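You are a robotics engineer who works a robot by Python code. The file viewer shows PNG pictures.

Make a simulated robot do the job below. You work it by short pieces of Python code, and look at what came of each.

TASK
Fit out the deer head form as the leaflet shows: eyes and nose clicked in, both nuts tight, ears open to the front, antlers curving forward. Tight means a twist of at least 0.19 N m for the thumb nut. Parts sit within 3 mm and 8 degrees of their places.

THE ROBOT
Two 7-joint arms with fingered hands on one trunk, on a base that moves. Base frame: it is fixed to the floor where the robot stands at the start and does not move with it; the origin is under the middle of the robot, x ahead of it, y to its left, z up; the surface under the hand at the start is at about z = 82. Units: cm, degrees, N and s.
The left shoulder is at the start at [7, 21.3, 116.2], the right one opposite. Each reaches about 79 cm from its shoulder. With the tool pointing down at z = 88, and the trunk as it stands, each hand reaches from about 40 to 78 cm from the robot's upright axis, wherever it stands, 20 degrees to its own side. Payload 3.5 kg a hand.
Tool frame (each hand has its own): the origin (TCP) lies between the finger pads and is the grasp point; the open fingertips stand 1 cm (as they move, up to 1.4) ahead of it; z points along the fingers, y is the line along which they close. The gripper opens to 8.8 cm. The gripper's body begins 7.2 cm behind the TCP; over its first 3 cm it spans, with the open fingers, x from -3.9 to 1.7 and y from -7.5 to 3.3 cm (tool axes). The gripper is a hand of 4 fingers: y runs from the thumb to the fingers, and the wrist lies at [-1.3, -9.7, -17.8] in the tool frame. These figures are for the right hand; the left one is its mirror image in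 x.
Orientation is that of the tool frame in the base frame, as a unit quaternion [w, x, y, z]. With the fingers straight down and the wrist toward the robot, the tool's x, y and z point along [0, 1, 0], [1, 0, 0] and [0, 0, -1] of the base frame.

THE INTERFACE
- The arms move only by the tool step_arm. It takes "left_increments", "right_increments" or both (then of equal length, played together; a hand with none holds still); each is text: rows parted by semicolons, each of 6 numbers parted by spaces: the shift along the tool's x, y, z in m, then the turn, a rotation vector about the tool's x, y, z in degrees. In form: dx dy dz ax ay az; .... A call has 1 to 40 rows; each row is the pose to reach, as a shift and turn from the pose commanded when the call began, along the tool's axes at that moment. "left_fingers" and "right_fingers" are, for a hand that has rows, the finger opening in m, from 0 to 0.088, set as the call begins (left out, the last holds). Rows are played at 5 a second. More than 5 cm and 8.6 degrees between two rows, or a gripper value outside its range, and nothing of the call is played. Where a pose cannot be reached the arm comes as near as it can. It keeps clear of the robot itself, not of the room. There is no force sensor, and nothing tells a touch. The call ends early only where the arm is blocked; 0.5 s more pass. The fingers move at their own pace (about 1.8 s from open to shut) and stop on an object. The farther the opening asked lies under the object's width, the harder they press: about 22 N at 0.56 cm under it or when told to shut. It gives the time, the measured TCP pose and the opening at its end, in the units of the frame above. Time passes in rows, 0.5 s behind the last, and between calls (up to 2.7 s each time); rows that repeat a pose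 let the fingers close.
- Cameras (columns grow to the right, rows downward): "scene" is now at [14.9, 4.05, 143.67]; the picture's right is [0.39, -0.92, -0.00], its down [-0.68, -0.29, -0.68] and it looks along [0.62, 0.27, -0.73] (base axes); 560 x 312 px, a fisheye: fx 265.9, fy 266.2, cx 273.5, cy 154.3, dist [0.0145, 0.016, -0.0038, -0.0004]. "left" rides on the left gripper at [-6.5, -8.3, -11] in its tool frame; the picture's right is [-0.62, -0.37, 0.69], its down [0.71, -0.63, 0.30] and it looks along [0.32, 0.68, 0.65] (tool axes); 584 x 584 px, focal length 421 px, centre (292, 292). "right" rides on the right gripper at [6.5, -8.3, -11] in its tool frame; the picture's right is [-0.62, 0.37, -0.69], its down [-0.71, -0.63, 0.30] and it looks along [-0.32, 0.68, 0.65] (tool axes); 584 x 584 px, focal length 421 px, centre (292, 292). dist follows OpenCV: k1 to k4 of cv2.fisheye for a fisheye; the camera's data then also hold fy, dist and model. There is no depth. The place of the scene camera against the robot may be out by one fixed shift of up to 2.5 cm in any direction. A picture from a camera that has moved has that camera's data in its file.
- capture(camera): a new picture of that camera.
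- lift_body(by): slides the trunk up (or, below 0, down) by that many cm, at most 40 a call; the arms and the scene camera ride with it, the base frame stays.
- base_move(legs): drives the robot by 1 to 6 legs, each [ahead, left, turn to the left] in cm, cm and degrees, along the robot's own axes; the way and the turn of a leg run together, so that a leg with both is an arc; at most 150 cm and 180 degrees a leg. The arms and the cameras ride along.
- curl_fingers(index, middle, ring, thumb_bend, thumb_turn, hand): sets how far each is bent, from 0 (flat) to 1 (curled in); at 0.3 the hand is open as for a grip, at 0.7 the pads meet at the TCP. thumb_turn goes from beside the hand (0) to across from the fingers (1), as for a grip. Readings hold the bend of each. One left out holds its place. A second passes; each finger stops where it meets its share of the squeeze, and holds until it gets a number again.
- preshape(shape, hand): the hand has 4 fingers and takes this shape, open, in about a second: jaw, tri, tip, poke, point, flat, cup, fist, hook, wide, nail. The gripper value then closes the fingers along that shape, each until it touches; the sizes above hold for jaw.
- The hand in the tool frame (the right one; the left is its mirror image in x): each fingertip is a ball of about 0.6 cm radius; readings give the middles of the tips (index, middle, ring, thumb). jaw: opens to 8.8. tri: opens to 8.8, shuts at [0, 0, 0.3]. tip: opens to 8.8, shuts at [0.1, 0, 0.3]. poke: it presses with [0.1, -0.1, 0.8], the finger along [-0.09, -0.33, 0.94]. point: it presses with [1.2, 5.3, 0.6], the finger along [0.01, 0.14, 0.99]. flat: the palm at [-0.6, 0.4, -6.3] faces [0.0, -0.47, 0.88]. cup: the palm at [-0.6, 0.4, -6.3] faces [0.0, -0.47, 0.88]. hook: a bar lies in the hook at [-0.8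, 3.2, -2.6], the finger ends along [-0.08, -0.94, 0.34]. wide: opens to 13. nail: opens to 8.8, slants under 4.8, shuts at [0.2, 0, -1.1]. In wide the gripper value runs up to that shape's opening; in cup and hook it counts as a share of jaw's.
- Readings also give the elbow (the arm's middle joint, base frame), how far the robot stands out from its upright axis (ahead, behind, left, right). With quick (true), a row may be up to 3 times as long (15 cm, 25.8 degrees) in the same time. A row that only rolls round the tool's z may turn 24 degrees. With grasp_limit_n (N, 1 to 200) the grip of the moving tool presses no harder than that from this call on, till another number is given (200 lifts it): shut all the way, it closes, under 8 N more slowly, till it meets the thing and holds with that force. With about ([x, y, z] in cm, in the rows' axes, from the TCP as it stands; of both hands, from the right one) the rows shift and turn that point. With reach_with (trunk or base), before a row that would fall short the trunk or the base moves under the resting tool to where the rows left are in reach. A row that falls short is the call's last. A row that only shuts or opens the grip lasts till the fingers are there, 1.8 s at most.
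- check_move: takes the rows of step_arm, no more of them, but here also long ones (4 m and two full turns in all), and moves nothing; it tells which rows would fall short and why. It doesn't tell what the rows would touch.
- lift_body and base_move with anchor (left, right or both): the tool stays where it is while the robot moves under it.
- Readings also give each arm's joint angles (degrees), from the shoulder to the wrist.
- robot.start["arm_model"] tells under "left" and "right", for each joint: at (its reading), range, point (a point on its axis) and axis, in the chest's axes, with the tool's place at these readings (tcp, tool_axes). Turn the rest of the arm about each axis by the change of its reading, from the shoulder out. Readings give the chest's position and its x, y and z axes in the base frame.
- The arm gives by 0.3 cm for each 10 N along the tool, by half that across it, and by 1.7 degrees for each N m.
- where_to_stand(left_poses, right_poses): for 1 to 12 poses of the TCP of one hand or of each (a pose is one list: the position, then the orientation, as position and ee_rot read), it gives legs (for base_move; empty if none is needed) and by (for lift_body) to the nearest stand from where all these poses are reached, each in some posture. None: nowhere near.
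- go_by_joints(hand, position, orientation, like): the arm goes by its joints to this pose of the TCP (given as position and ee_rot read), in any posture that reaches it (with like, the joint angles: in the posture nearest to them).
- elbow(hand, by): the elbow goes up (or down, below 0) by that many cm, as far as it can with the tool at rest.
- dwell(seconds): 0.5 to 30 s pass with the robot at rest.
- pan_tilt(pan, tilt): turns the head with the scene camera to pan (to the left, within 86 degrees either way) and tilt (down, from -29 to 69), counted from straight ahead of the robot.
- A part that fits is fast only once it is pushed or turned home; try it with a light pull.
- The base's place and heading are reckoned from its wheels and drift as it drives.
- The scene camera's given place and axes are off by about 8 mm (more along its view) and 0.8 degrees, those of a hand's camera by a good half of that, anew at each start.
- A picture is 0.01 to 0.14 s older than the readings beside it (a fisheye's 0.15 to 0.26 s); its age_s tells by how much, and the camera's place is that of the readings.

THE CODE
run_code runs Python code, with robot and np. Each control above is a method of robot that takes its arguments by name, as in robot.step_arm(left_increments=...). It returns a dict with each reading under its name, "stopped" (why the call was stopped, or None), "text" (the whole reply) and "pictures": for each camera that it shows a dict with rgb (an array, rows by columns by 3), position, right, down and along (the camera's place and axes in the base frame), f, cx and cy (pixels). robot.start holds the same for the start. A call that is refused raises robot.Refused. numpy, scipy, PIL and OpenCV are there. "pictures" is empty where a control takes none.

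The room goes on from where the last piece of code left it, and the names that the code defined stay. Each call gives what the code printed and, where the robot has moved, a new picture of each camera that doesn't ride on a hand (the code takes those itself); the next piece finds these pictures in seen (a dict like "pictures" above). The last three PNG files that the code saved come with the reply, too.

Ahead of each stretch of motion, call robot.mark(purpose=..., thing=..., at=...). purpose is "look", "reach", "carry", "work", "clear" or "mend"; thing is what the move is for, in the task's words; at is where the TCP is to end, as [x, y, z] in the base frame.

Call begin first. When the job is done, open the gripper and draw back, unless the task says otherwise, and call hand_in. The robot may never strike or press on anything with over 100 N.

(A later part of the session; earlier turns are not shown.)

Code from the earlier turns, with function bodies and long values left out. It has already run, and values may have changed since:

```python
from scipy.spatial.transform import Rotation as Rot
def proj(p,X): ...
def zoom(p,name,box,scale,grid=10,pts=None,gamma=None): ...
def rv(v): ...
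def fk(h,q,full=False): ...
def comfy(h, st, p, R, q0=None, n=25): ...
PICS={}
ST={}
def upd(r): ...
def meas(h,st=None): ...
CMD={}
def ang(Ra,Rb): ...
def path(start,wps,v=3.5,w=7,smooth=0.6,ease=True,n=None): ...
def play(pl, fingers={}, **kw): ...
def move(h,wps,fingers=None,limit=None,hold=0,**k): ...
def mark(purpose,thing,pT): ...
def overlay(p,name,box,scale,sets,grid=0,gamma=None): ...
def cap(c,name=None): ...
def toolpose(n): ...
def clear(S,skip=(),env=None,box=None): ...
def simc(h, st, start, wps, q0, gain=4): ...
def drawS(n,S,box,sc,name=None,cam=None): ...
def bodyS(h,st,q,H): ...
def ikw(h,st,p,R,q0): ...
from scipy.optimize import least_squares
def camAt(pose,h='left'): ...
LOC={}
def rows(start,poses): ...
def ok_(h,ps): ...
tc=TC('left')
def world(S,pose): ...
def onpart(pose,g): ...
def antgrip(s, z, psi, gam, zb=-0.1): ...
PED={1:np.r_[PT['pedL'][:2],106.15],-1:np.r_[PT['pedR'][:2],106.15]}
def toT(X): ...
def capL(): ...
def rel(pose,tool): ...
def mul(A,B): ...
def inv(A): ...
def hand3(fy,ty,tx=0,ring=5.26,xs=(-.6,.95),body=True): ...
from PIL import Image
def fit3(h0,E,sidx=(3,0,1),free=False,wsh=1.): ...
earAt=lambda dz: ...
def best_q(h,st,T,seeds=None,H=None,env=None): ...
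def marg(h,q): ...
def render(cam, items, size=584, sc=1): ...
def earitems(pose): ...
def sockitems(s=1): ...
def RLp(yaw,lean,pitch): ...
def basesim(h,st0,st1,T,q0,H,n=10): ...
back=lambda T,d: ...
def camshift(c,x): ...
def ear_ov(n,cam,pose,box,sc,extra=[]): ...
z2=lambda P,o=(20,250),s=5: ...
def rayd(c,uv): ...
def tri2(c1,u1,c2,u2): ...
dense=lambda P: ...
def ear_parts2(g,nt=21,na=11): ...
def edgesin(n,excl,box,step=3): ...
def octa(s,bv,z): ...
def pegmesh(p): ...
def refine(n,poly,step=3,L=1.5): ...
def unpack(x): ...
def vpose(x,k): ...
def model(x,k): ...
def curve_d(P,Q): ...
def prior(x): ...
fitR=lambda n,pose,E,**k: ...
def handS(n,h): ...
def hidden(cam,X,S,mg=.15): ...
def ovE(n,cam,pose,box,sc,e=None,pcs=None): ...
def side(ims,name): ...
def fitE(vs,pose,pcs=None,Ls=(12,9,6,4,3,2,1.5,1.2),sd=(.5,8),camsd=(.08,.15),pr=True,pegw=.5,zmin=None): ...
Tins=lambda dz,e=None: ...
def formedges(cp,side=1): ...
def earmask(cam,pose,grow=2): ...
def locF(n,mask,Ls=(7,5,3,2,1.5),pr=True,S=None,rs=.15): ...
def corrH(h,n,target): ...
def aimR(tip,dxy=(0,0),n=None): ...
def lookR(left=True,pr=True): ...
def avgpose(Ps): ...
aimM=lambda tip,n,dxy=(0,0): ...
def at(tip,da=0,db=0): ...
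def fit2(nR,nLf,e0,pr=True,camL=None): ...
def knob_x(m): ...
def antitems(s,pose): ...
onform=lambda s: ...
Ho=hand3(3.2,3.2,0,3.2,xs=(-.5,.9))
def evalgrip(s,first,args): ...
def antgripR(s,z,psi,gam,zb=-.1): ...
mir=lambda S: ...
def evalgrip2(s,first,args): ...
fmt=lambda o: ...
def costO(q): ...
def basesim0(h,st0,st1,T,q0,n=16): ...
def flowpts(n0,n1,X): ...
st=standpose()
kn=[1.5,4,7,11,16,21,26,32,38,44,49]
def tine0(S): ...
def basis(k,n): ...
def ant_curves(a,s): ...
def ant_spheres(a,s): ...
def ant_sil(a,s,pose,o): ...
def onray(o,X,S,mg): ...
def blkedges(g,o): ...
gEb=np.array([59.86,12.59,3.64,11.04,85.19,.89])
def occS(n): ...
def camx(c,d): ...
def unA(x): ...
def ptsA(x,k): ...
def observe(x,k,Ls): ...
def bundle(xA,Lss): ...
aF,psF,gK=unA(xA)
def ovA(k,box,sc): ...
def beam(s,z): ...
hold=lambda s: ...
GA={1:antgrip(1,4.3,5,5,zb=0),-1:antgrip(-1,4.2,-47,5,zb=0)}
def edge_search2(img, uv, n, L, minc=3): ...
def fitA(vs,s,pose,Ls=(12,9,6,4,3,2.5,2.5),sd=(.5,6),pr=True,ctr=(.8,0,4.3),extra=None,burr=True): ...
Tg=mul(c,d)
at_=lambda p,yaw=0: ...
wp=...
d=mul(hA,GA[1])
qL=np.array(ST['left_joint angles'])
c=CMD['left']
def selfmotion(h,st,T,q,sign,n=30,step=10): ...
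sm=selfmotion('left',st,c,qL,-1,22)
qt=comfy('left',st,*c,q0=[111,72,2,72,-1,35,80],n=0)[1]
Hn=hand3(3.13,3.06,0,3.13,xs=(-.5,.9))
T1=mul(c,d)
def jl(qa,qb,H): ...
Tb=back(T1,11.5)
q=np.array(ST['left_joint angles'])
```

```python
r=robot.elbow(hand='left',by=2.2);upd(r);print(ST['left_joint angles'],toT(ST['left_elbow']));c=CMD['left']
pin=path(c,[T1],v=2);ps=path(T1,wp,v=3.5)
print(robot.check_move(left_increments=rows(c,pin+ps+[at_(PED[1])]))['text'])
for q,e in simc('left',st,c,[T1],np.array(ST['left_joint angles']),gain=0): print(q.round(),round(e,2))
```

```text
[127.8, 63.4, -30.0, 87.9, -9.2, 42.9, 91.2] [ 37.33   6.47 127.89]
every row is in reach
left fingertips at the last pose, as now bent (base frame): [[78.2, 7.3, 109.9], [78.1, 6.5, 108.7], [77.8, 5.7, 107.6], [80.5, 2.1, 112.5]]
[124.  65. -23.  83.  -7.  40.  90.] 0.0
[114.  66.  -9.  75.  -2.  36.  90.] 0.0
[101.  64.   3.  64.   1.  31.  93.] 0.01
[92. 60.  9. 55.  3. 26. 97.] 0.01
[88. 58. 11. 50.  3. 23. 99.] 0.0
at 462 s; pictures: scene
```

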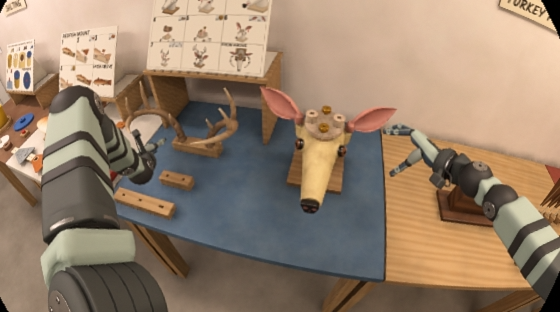

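```python
mark('reach','antler',T1[0])
Tq=back(T1,.3);Tq=(Tq[0]+[0,0,.15],Tq[1])
move('left',[Tq],v=2.2);nL=capL()
hA=fitA([(nL,tc,handS(nL,'left'))],1,mul(inv(rel(Tq,T1)),inv(GA[1])));d=mul(hA,GA[1]);print(nL,'to the grip',d[0],np.degrees(Rot.from_matrix(d[1]).as_rotvec()),'kin',rel(T1,toolpose(nL))[0])
overlay(PICS[nL],'a.png',(0,0,584,584),2,[fitA.uv[0],fitA.e[0]],gamma=.9);
```

```text
left at [76.2  19.76 90.75] err [-0.11 -0.05 -0.04] rot err [ 0.22 -0.01  0.18] open 5.0 q [91.8, 58.8, 7.8, 53.8, 3.3, 25.2, 98.7]
[84] med px [0.57] d [-0.12 -0.05  0.1  -0.48 -1.55  0.1 ] sd [0.02 0.05 0.07 0.29 0.32 0.16]
L150 to the grip [0.01 0.02 0.4 ] [-0.48 -1.55  0.1 ] kin [0.11 0.18 0.43]
at 464 s; pictures: scene, a.png
```

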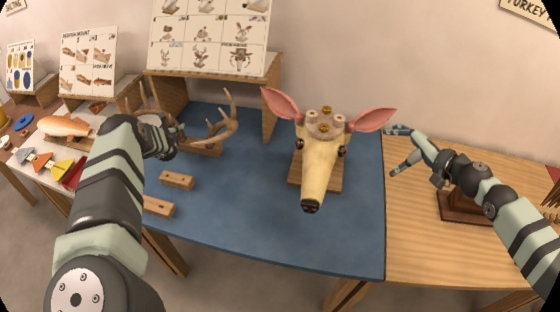

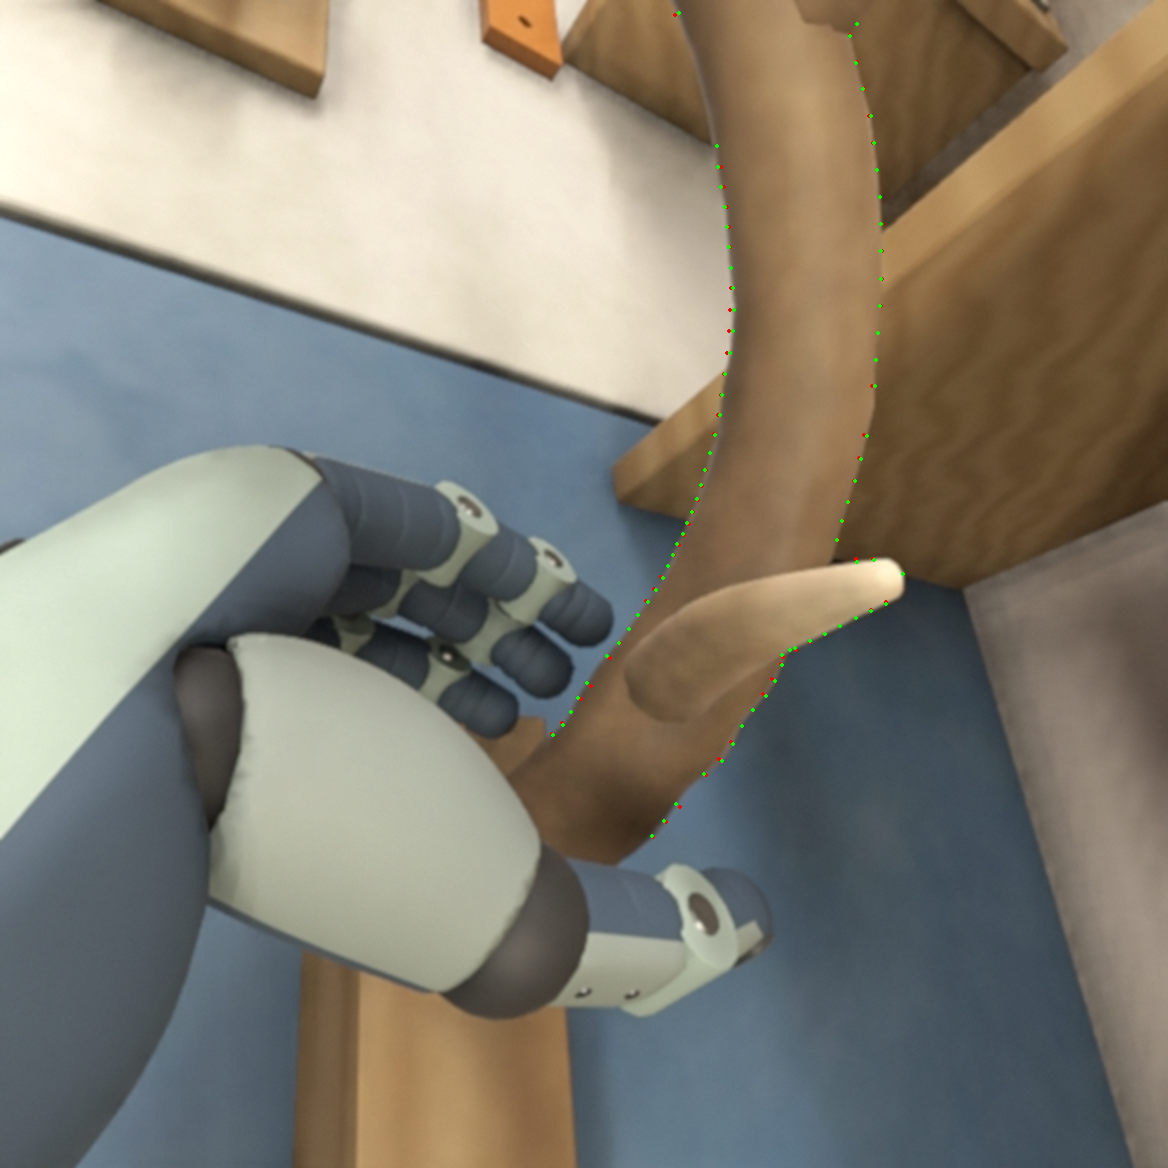

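```python
def locH(n,ss=(1,),Ls=(6,4,3,2.5),pr=True,S=None,rs=.15):
    # hand pose from the antlers standing in their holder and the holder's edges
    t0,R0=toolpose(n);pose=lambda x:(t0+x[:3],rv(x[3:6])@R0);x=np.zeros(6);a=PICS[n]['rgb'].astype(float)
    for L in Ls:
        cam=camAt(pose(x));o=cam['position'];HS=world(handS(n,'left') if S is None else S,pose(x));XX=[];TT=[];WW=[]
        SA=np.vstack([np.vstack([world(c,psF[s]) for c in ant_curves(aF,s)]+[[[*(psF[s][0]+[0,0,.5]),1.7]]]) for s in ss]) if ss else np.zeros((0,4))
        for s in ss:
            X,T,M,Nn=ant_sil(aF,s,psF[s],o);ok=(M>.55)&~onray(o,X+Nn*.22,SA,0);XX.append(X[ok]);TT.append(T[ok]);WW.append(np.hypot(.3,.07*421/np.linalg.norm(X[ok]-o,axis=1)))
        for g in (gK,gEb):
            X,T,ok=blkedges(g,o);ok&=~onray(o,X,SA,.25) if ss else True;XX.append(X[ok]);TT.append(T[ok]);WW.append(np.full(ok.sum(),.6))
        X,T,W=np.vstack(XX),np.vstack(TT),np.concatenate(WW);uv=proj(cam,X);ok=((X-o)@cam['along']>3)&~hidden(cam,X,HS,.3)&(uv.min(1)>5)&(uv.max(1)<578);X,T,W,uv=X[ok],T[ok],W[ok],uv[ok]
        t=proj(cam,X+.01*T)-uv;nn=np.c_[t[:,1],-t[:,0]]/np.linalg.norm(t,axis=1)[:,None];e,g=edge_search2(a,uv,nn,L);X,e,nn,W=X[g],e[g],nn[g],W[g];cs=max(L*.4,1.2)
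        raw=lambda x:((proj(camAt(pose(x)),X)-e)*nn).sum(1)/W
        s_=least_squares(lambda x:np.r_[np.sign(raw(x))*cs*np.sqrt(np.log1p((raw(x)/cs)**2)),x[:3]/.2,x[3:]/rs],x,x_scale=[.1]*3+[.2]*3);x=s_.x
    if pr: print(n,len(X),(W==.6).sum(),'med px %.2f'%np.median(np.abs(raw(x)*W)),'shift',x.round(2),'sd',np.sqrt(np.diag(np.linalg.pinv(s_.jac.T@s_.jac)))[:3].round(2))
    locH.uv=proj(camAt(pose(x)),X);locH.e=e;LOC[n]=pose(x);return LOC[n]
tp=locH(nL);Tg=onpart(psF[1],GA[1]);d=rel(Tg,tp);print(d[0],np.degrees(Rot.from_matrix(d[1]).as_rotvec()))
move('left',[corrH('left',nL,Tg)],v=.5);nL=capL();tp=locH(nL);d=rel(Tg,tp);print(nL,d[0],np.degrees(Rot.from_matrix(d[1]).as_rotvec()))
overlay(PICS[nL],'a.png',(0,0,584,584),2,[locH.uv,locH.e],gamma=.9);nRef=nL;hRef=rel(psF[1],tp)
```

```text
L150 88 5 med px 0.76 shift [ 0.16  0.1   0.04  0.06  0.09 -0.13] sd [0.03 0.03 0.04]
[0.12 0.05 0.41] [ 0.02 -0.13 -0.13]
left at [76.53 19.68 90.52] err [-0.15 -0.09 -0.05] rot err [-0.06  0.24  0.05] open 5.0 q [89.9, 58.2, 8.9, 51.8, 3.2, 24.0, 99.6]
L151 90 5 med px 0.71 shift [ 0.21  0.15  0.02  0.06  0.09 -0.1 ] sd [0.03 0.03 0.04]
L151 [-0.06 -0.05  0.01] [-0.1  -0.2   0.33]
at 464 s; pictures: scene, a.png
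```

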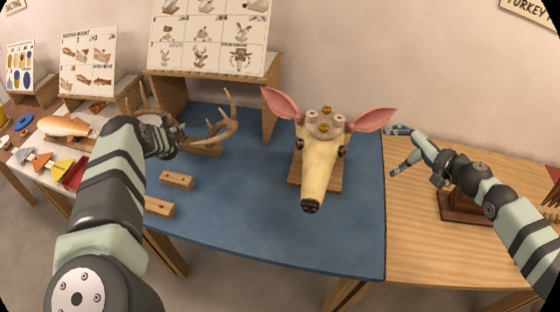

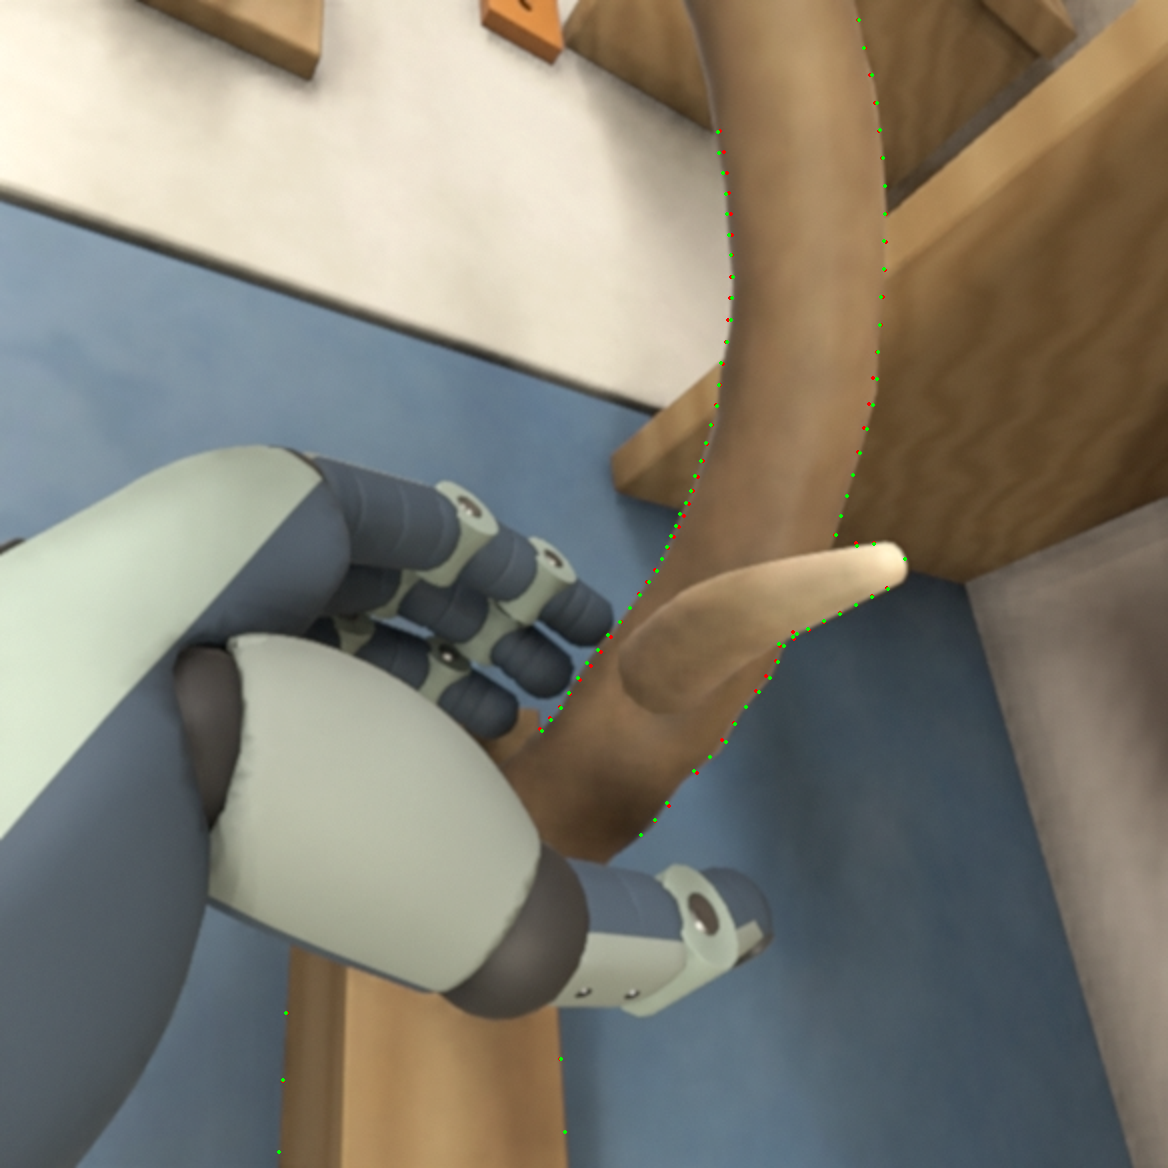

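```python
Bb=basis(kn,200);Bt=[basis([0,1,2,3],n) for n in (44,50,40)]
def silok(s,ps,cam,S,inner=True):
    o=cam['position'];X,T,M,Nn=ant_sil(aF,s,ps,o);Cs=[world(c,ps) for c in ant_curves(aF,s)];SA=np.vstack(Cs);ok=~onray(o,X+Nn*.2,SA,0)
    if inner:  # the brow tine stands in front of the beam: keep its edges away from the root
        i0=2*len(Cs[0])+3;m=len(Cs[1]);j=np.r_[np.arange(i0+12,i0+m),np.arange(i0+m+12,i0+2*m)];ok[j]=~onray(o,X[j]+Nn[j]*.1,Cs[1],0)
    ok&=(M>.4)&((X-o)@cam['along']>3)&~hidden(cam,X,S,.25);uv=proj(cam,X);ok&=(uv.min(1)>5)&(uv.max(1)<578);return X,T,Nn,ok
def make_tpl(n,s,pose):
    X,T,Nn,ok=silok(s,pose,tc,handS(n,'left'));i=np.where(ok)[0];uv=proj(tc,X[i]);g=proj(tc,X[i]+.01*Nn[i])-uv;t=proj(tc,X[i]+.01*T[i])-uv;nn=np.c_[t[:,1],-t[:,0]]/np.linalg.norm(t,axis=1)[:,None]
    e,good=edge_search2(PICS[n]['rgb'].astype(float),uv,nn,4,1.5);off=np.full(len(X),np.nan);v=((e-uv)*nn).sum(1)/((g*nn).sum(1)/.01);off[i[good]]=v[good];return off
def fitT(n,s,pose,off,Ls=(14,10,7,5,3,2,1.5),sd=(.5,6),pr=True,extra=None,ctr=None):
    x=np.zeros(6);c0=pose[0]+pose[1]@np.array([.8,1.2*s,4.3]);P=lambda x:(rv(x[3:])@(pose[0]-c0)+c0+x[:3],rv(x[3:])@pose[1]);a=PICS[n]['rgb'].astype(float);S=handS(n,'left')
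    for L in Ls:
        ps=P(x);X,T,Nn,ok=silok(s,ps,tc,S);ok&=np.isfinite(off);X=(X+Nn*np.nan_to_num(off)[:,None])[ok];uv=proj(tc,X);t=proj(tc,X+.01*T[ok])-uv;nn=np.c_[t[:,1],-t[:,0]]/np.linalg.norm(t,axis=1)[:,None]
        e,g=edge_search2(a,uv,nn,L,1.5);XL=((X-ps[0])@ps[1])[g];e,nn=e[g],nn[g];c=max(L*.6,1.3)
        raw=lambda x:((proj(tc,XL@P(x)[1].T+P(x)[0])-e)*nn).sum(1)/.5
        s_=least_squares(lambda x:np.r_[np.sign(raw(x))*c*np.sqrt(np.log1p((raw(x)/c)**2)),x[:3]/sd[0],x[3:]/sd[1],extra(P(x)) if extra else []],x,x_scale=[.1]*3+[1]*3,max_nfev=20);x=s_.x
    if pr: print(n,len(e),'med px %.2f'%(np.median(np.abs(raw(x)))*.5),'d',x.round(2),'sd',np.sqrt(np.diag(np.linalg.pinv(s_.jac.T@s_.jac))).round(2))
    fitT.e=e;fitT.uv=proj(tc,XL@P(x)[1].T+P(x)[0]);return P(x)
OFF={1:make_tpl(nRef,1,hRef)};print(np.isfinite(OFF[1]).sum(),np.nanstd(OFF[1]))
h_=fitT('L150',1,rel(psF[1],LOC['L150']),OFF[1])
r=play({'left':[CMD['left']]*2},{'left':0.},grasp_limit_n=200);nL=capL();print(nL,ST['left_opening'],ST['left_fingertips'])
HAn={};HAn[nL]=fitT(nL,1,hRef,OFF[1]);overlay(PICS[nL],'a.png',(100,0,520,584),2.1,[fitT.uv,fitT.e],gamma=.9);
```

```text
211 0.04013098294091527
L150 204 med px 0.10 d [-0.   -0.02 -0.02 -0.06 -0.09 -0.04] sd [0.01 0.01 0.02 0.1  0.18 0.06]
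left at [76.78 19.7  90.52] err [ 0.11 -0.07 -0.05] rot err [ 0.    0.12 -0.03] open 1.99 q [90.0, 58.1, 8.9, 51.7, 3.3, 23.9, 99.6]
L152 1.99 [[-0.39, 1.67, 0.33], [0.98, 1.7, 0.31], [2.32, 1.94, -0.03], [-0.18, -1.45, 0.18]]
L152 185 med px 0.11 d [ 0.09 -0.04 -0.32  0.42 -0.14 -0.18] sd [0.02 0.01 0.02 0.1  0.19 0.06]
at 466 s; pictures: scene, a.png
```

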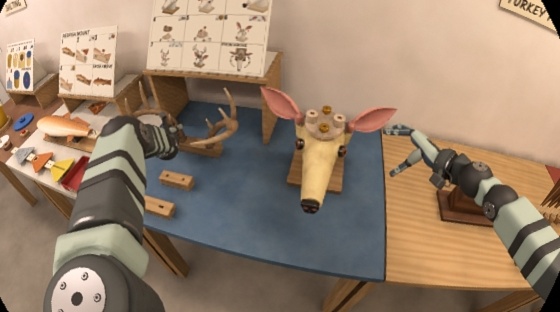

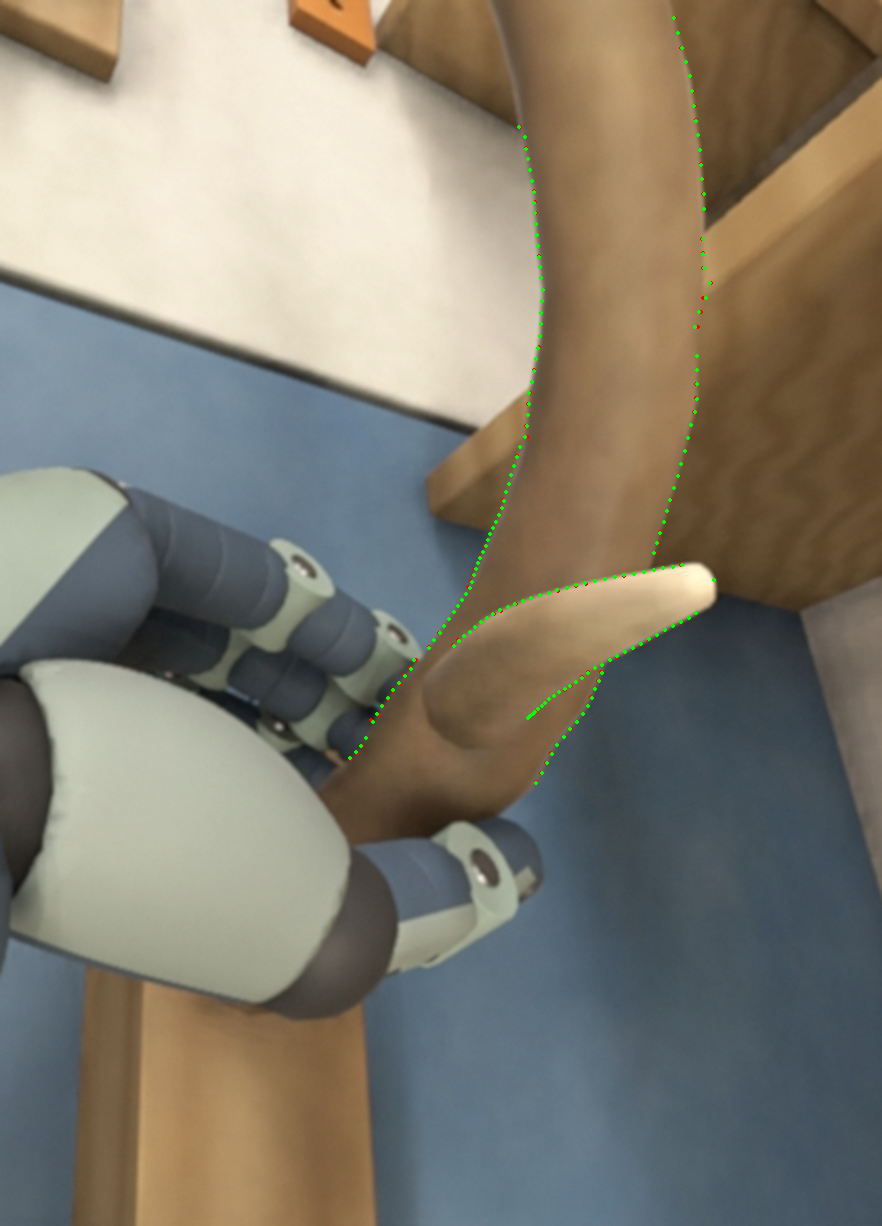

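```python
c=CMD['left'];c1=(c[0]+c[1]@[-.05,0,.28],c[1])
mark('carry','antler',at_(PED[1])[0])
r=play({'left':[c1,(c1[0]+[0,0,.4],c1[1]),(c1[0]+[0,0,.9],c1[1]),(c1[0]+[0,0,1.2],c1[1])]})
prev=HAn[nL];nL=capL();print(nL,ST['left_opening'],ST['left_fingertips']);HAn[nL]=fitT(nL,1,prev,OFF[1]);tp=locH(nL,ss=());w=mul(tp,HAn[nL]);print('base',w[0]-psF[1][0],np.degrees(Rot.from_matrix(w[1]@psF[1][1].T).as_rotvec()))
```

```text
left at [77.75 19.49 90.97] err [ 0.79 -0.29 -0.78] rot err [-0.58  0.34 -0.23] open 1.44 q [92.9, 58.6, 8.1, 52.9, 3.5, 23.3, 98.2]
L153 1.44 [[-0.25, 1.5, 0.34], [0.91, 1.17, 0.4], [2.33, 1.91, 0.04], [-0.13, -0.57, 0.01]]
L153 110 med px 0.54 d [ 0.3   0.42 -0.5  -0.26  5.4   2.07] sd [0.01 0.02 0.03 0.11 0.14 0.07]
L153 4 4 med px 0.14 shift [-0.03 -0.    0.09 -0.    0.01 -0.01] sd [0.04 0.2  0.08]
base [-0.33  0.06  0.28] [ 0.92  4.42 -3.35]
at 467 s; pictures: scene
```

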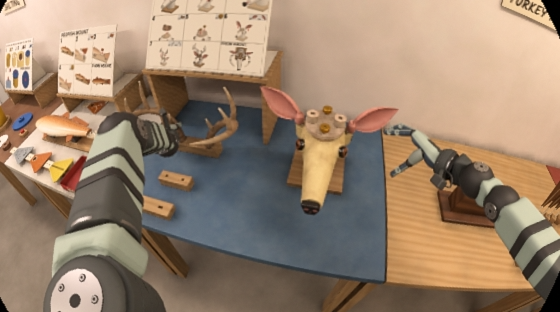

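```python
h0=rel(psF[1],toolpose(nL));h_=fitT(nL,1,h0,OFF[1],Ls=(25,20,14,10,7,5,3,2,1.5));HAn[nL]=h_
w=mul(toolpose(nL),h_);print('base',w[0]-psF[1][0],np.degrees(Rot.from_matrix(w[1]@psF[1][1].T).as_rotvec()))
print(world(ant_curves(aF,1)[0][4:40:5],h_).round(2))
side([overlay(PICS['L152'],None,(100,0,520,584),2,[],gamma=.9),overlay(PICS[nL],None,(100,0,520,584),2,[fitT.uv,fitT.e],gamma=.9)],'a.png')
```

```text
L153 159 med px 0.20 d [ 0.09 -0.12 -0.07 -0.08 -1.56  1.01] sd [0.02 0.02 0.02 0.12 0.24 0.09]
base [ 0.04 -0.07 -0.04] [ 1.09 -1.37  0.61]
[[ 3.83  0.81 -0.89  1.35]
 [ 3.18  0.62 -0.93  1.31]
 [ 2.44  0.47 -0.97  1.28]
 [ 1.64  0.37 -1.    1.27]
 [ 0.79  0.34 -1.03  1.26]
 [-0.07  0.4  -1.05  1.26]
 [-0.9   0.52 -1.06  1.26]
 [-1.66  0.66 -1.07  1.25]]
at 467 s; pictures: a.png
```

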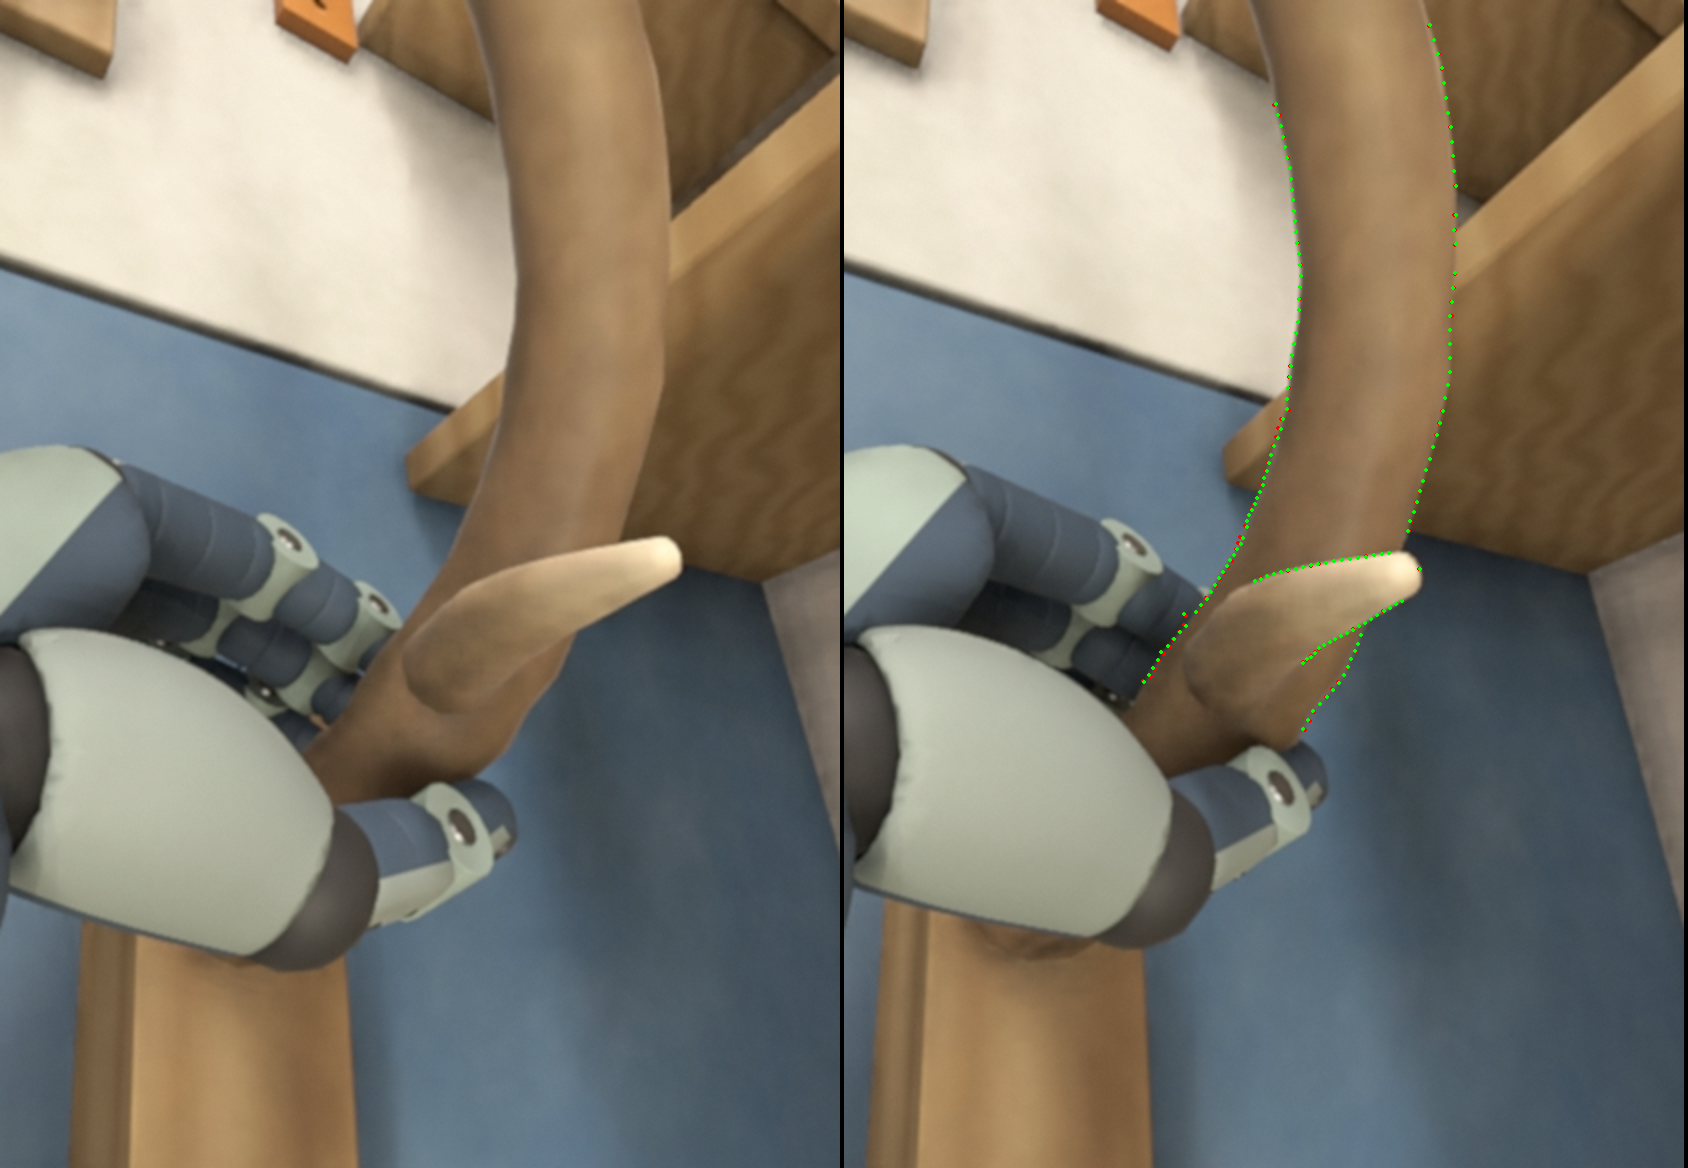

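```python
mark('mend','antler',c1[0])
c2=(c1[0]+[0,0,.5],c1[1])
r=play({'left':[c2,c2]},{'left':5.0});nL=capL();print(nL,ST['left_fingertips'])
h_=fitT(nL,1,rel(psF[1],toolpose(nL)),OFF[1],Ls=(25,20,14,10,7,5,3,2,1.5));w=mul(toolpose(nL),h_);print('base',w[0]-psF[1][0],np.degrees(Rot.from_matrix(w[1]@psF[1][1].T).as_rotvec()))
print([(k,PICS[k]['st']['left_bend'],PICS[k]['st']['left_fingertips']) for k in PICS if k[0]=='L' and 'st' in PICS[k] and max(PICS[k]['st'].get('left_bend',[0])[:3])>.75][::12])
```

```text
left at [77.35 19.55 91.02] err [ 0.39 -0.23 -0.03] rot err [-0.32 -0.2  -0.15] open 2.0 q [90.7, 58.2, 9.0, 51.3, 3.2, 23.3, 99.1]
L154 [[-0.24, 1.98, 0.34], [0.95, 1.73, 0.54], [2.26, 2.19, 0.06], [-0.1, -0.94, 0.04]]
L154 123 med px 0.65 d [ 0.98 -1.6  -2.6   7.99 14.86 -4.58] sd [0.02 0.02 0.03 0.14 0.29 0.1 ]
base [-3.62 -1.96  0.9 ] [ -7.12   9.29 -12.99]
[('L2', [0.59, 0.93, 0.95, 0.38, 1.0], [[-0.05, 2.75, -1.1], [0.76, -0.29, -3.99], [2.1, -0.62, -4.59], [-0.02, -2.84, -1.25]]), ('L14', [0.6, 0.93, 0.95, 0.39, 1.0], [[-0.13, 2.58, -0.98], [0.7, -0.27, -4.0], [2.07, -0.6, -4.65], [-0.13, -2.7, -1.21]]), ('L26', [0.45, 0.45, 0.95, 0.44, 1.0], [[-0.67, 3.32, 0.26], [0.65, 3.4, 0.3], [2.13, -0.6, -4.66], [-0.01, -3.45, 0.32]]), ('L38', [0.49, 0.49, 0.95, 0.5, 1.0], [[-0.66, 2.96, 0.3], [0.7, 2.91, 0.23], [2.12, -0.51, -4.77], [0.08, -3.07, 0.24]]), ('L50', [0.62, 0.65, 1.0, 0.61, 1.0], [[-0.69, 1.55, 0.28], [0.71, 1.17, 0.33], [2.11, -0.33, -5.5], [-0.06, -1.74, 0.15]]), ('L62', [0.53, 0.53, 0.95, 0.54, 1.0], [[-0.75, 2.39, 0.24], [0.86, 2.45, 0.24], [2.14, -0.58, -4.63], [-0.02, -2.47, 0.3]]), ('L74', [0.5, 0.51, 0.95, 0.5, 1.0], [[-0.81, 2.73, 0.35], [0.73, 2.71, 0.32], [2.16, -0.62, -4.69], [-0.05, -2.82, 0.2]]), ('L86', [0.62, 0.63, 1.0, 0.61, 1.0], [[-0.72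, 1.49, 0.3], [0.76, 1.44, 0.27], [2.07, -0.4, -5.56], [0.01, -1.72, 0.22]]), ('L98', [0.69, 0.7, 1.0, 0.79, 1.0], [[-0.68, 0.91, 0.24], [0.72, 0.71, 0.13], [2.19, -0.38, -5.48], [1.18, 0.57, -0.73]])]
at 468 s; pictures: scene
```

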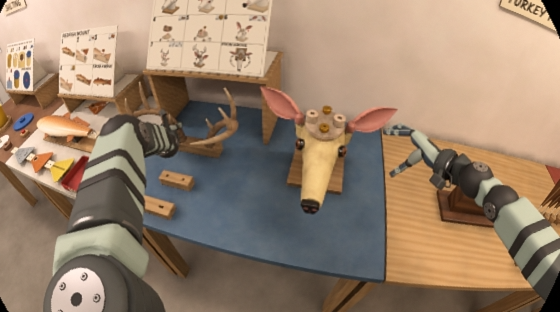

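```python
import inspect
n=capL();print(n)
s=robot.capture(camera='scene');print([k for k in s.keys()])
for k in s:
    if k not in('pictures','text'): print(k,s[k])
Image.fromarray(s['pictures']['scene']['rgb']).resize((1120,624)).save('sc.png')
Image.fromarray(PICS[n]['rgb']).save('l.png')
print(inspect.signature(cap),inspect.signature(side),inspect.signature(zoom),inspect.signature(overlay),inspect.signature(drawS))
```

```text
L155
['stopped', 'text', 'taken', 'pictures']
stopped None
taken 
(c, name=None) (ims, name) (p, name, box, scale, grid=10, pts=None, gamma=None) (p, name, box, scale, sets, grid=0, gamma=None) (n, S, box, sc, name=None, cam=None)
at 469 s; pictures: sc.png, l.png
```

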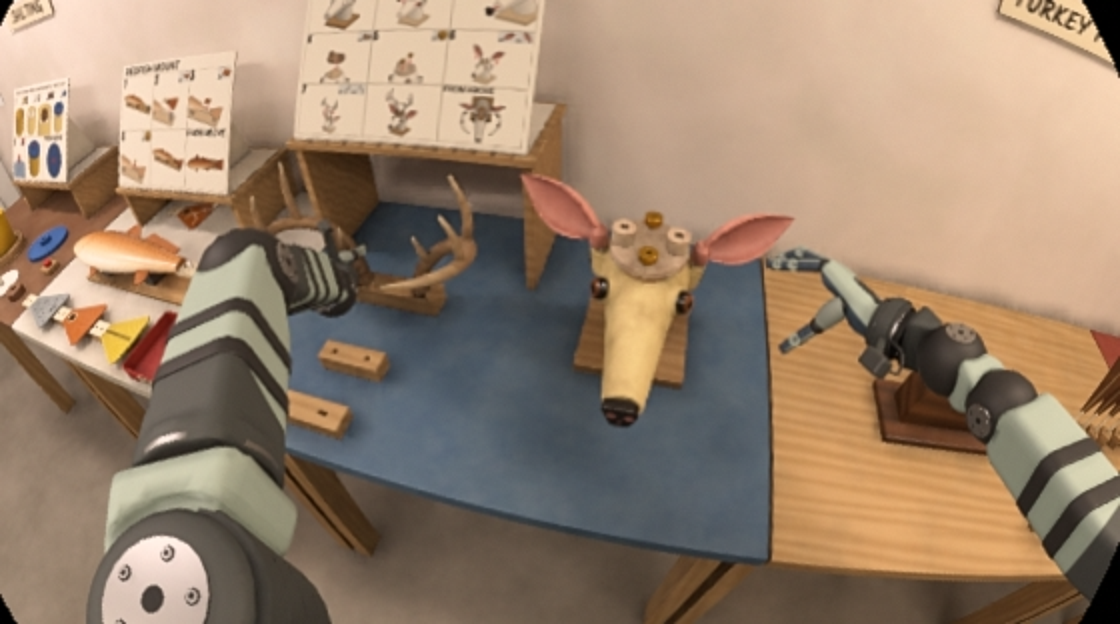

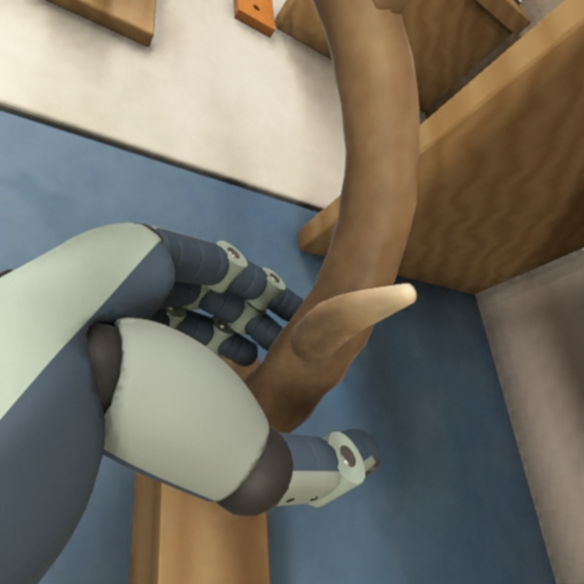

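```python
r=upd(robot.dwell(seconds=0.5));print(r['text'])
print(meas('left'),CMD['left'])
n=capL();print(n)
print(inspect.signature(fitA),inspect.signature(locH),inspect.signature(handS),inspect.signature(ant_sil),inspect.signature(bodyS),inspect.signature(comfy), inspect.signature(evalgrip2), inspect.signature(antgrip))
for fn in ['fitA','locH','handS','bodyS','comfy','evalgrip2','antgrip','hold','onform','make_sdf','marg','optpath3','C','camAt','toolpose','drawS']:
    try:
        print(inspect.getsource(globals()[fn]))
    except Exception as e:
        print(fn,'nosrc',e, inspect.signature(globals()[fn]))
```

```text
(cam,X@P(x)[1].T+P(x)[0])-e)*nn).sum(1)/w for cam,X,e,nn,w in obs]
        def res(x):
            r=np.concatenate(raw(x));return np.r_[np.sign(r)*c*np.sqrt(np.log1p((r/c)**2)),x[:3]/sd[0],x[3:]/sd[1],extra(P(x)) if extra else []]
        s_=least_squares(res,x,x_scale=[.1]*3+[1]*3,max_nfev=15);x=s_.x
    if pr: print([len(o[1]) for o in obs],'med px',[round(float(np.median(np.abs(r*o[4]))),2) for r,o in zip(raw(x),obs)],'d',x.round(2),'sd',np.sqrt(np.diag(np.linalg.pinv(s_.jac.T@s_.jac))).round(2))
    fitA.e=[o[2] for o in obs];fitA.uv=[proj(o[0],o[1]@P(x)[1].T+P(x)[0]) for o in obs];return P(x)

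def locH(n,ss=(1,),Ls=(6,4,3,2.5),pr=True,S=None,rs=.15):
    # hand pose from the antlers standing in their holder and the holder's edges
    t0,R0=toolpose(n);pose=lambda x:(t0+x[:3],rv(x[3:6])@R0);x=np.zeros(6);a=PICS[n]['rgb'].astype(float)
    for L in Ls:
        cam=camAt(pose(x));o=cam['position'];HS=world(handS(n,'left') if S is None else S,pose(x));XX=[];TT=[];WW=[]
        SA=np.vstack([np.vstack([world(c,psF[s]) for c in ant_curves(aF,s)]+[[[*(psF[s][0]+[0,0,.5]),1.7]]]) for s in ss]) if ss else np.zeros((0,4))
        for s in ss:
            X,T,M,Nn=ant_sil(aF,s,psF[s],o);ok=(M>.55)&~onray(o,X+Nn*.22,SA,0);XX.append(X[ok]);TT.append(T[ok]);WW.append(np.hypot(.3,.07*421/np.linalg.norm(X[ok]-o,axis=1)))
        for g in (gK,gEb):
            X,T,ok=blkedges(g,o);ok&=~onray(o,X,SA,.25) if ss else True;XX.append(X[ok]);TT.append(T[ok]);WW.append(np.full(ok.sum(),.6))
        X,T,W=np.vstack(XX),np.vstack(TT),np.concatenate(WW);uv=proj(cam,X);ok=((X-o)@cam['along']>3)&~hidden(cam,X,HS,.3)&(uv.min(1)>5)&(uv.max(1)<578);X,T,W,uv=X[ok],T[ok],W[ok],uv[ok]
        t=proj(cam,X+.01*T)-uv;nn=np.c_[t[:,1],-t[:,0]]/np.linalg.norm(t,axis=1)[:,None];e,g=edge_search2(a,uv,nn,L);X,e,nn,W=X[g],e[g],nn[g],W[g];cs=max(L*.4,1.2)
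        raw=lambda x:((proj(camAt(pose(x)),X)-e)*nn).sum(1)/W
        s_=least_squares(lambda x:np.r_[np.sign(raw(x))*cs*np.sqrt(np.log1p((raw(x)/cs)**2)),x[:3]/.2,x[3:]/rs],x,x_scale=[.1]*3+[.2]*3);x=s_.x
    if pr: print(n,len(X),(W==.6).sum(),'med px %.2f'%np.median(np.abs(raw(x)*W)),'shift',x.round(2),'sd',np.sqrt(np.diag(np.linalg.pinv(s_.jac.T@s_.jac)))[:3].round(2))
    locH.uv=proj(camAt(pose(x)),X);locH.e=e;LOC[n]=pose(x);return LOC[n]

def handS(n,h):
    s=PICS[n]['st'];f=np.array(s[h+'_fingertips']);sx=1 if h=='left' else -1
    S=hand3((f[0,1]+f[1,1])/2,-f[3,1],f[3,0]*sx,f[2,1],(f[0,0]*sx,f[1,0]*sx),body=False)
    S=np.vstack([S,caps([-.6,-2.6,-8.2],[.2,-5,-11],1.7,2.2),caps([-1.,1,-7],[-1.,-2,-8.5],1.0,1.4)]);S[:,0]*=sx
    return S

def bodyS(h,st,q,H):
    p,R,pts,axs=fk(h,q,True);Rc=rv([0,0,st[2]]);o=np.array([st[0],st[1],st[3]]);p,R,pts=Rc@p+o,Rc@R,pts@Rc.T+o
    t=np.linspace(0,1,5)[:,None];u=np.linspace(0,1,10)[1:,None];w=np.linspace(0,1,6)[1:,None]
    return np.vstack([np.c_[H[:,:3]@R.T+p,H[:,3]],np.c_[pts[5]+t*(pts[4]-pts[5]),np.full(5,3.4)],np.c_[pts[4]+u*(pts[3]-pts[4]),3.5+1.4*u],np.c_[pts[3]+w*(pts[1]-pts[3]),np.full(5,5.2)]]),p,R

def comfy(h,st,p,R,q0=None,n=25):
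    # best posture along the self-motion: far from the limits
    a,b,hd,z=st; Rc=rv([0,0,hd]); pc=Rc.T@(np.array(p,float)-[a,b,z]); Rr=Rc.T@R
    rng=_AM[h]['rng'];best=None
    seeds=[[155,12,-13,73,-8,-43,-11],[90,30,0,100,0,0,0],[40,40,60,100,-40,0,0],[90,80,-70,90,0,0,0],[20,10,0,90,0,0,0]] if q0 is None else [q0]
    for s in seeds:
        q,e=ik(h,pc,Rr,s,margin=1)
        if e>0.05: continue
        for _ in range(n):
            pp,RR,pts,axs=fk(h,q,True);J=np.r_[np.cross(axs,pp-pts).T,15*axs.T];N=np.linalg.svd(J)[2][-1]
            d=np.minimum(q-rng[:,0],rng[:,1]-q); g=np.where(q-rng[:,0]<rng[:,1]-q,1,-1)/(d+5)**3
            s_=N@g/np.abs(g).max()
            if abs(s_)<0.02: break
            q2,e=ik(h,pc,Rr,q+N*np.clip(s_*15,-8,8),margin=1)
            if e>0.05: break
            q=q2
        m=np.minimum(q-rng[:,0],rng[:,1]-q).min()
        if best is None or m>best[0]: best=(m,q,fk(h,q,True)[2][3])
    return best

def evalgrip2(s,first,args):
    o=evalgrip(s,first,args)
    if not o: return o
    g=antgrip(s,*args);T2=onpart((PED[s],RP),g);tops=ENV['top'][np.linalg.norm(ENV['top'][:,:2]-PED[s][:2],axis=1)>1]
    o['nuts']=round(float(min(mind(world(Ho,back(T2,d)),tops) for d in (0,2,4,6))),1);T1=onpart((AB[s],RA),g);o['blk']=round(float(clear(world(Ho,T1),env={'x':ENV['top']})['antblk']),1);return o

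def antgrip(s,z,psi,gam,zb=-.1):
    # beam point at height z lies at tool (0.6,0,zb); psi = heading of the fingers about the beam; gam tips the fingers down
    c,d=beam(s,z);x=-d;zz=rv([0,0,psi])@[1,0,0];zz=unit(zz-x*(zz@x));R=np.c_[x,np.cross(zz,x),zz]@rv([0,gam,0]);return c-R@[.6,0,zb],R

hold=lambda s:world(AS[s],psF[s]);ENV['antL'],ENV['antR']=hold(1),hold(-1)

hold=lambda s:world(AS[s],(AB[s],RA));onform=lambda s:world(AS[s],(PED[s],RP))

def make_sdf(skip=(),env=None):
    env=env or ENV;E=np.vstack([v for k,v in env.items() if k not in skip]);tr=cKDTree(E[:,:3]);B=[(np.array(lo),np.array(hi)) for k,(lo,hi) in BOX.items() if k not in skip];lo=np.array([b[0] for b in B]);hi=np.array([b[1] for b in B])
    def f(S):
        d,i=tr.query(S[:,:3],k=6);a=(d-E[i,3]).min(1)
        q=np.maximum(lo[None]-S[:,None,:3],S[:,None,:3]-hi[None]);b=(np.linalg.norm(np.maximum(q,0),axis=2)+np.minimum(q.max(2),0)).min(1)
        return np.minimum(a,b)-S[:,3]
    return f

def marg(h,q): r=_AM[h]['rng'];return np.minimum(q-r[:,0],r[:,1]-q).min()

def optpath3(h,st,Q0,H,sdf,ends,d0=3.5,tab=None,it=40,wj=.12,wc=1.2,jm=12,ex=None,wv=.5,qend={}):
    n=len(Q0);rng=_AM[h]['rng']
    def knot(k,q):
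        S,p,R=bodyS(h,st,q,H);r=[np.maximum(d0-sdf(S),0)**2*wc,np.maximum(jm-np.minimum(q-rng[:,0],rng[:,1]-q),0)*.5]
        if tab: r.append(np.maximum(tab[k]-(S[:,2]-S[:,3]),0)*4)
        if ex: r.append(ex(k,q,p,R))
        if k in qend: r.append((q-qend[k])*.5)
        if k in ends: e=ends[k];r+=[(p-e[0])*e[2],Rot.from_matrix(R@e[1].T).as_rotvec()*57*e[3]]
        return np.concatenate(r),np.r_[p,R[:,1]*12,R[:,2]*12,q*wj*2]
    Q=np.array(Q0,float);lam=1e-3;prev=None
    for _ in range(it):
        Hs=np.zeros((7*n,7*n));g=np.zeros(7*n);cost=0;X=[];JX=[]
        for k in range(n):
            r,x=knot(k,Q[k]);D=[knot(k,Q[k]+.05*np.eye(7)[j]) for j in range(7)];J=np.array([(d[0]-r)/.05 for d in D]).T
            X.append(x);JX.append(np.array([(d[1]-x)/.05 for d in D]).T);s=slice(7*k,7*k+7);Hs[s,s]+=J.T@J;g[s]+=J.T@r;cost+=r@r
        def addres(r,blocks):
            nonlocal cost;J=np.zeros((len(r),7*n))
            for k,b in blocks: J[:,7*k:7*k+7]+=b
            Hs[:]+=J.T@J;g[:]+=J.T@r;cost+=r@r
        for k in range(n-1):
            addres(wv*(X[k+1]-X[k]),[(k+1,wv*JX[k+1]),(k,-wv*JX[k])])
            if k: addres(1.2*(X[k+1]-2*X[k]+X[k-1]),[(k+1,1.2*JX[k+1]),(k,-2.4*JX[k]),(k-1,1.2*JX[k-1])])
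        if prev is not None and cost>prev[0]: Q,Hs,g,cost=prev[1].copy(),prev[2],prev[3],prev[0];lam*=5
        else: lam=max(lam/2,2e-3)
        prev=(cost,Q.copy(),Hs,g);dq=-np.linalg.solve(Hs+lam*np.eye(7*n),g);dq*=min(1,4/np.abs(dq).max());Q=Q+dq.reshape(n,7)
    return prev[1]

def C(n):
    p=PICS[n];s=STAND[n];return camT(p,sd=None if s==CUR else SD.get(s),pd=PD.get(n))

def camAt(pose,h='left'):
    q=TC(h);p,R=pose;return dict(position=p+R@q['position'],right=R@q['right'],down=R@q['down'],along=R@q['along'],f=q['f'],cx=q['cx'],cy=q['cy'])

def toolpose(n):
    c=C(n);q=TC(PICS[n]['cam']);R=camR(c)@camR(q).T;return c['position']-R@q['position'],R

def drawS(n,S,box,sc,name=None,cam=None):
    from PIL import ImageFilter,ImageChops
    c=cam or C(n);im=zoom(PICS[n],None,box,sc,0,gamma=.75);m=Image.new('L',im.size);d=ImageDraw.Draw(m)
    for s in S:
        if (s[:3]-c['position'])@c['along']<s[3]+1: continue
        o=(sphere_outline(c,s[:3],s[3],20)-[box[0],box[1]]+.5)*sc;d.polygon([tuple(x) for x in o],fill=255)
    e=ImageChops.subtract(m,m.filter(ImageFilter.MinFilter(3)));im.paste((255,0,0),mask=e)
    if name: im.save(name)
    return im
at 469 s; pictures: scene
```

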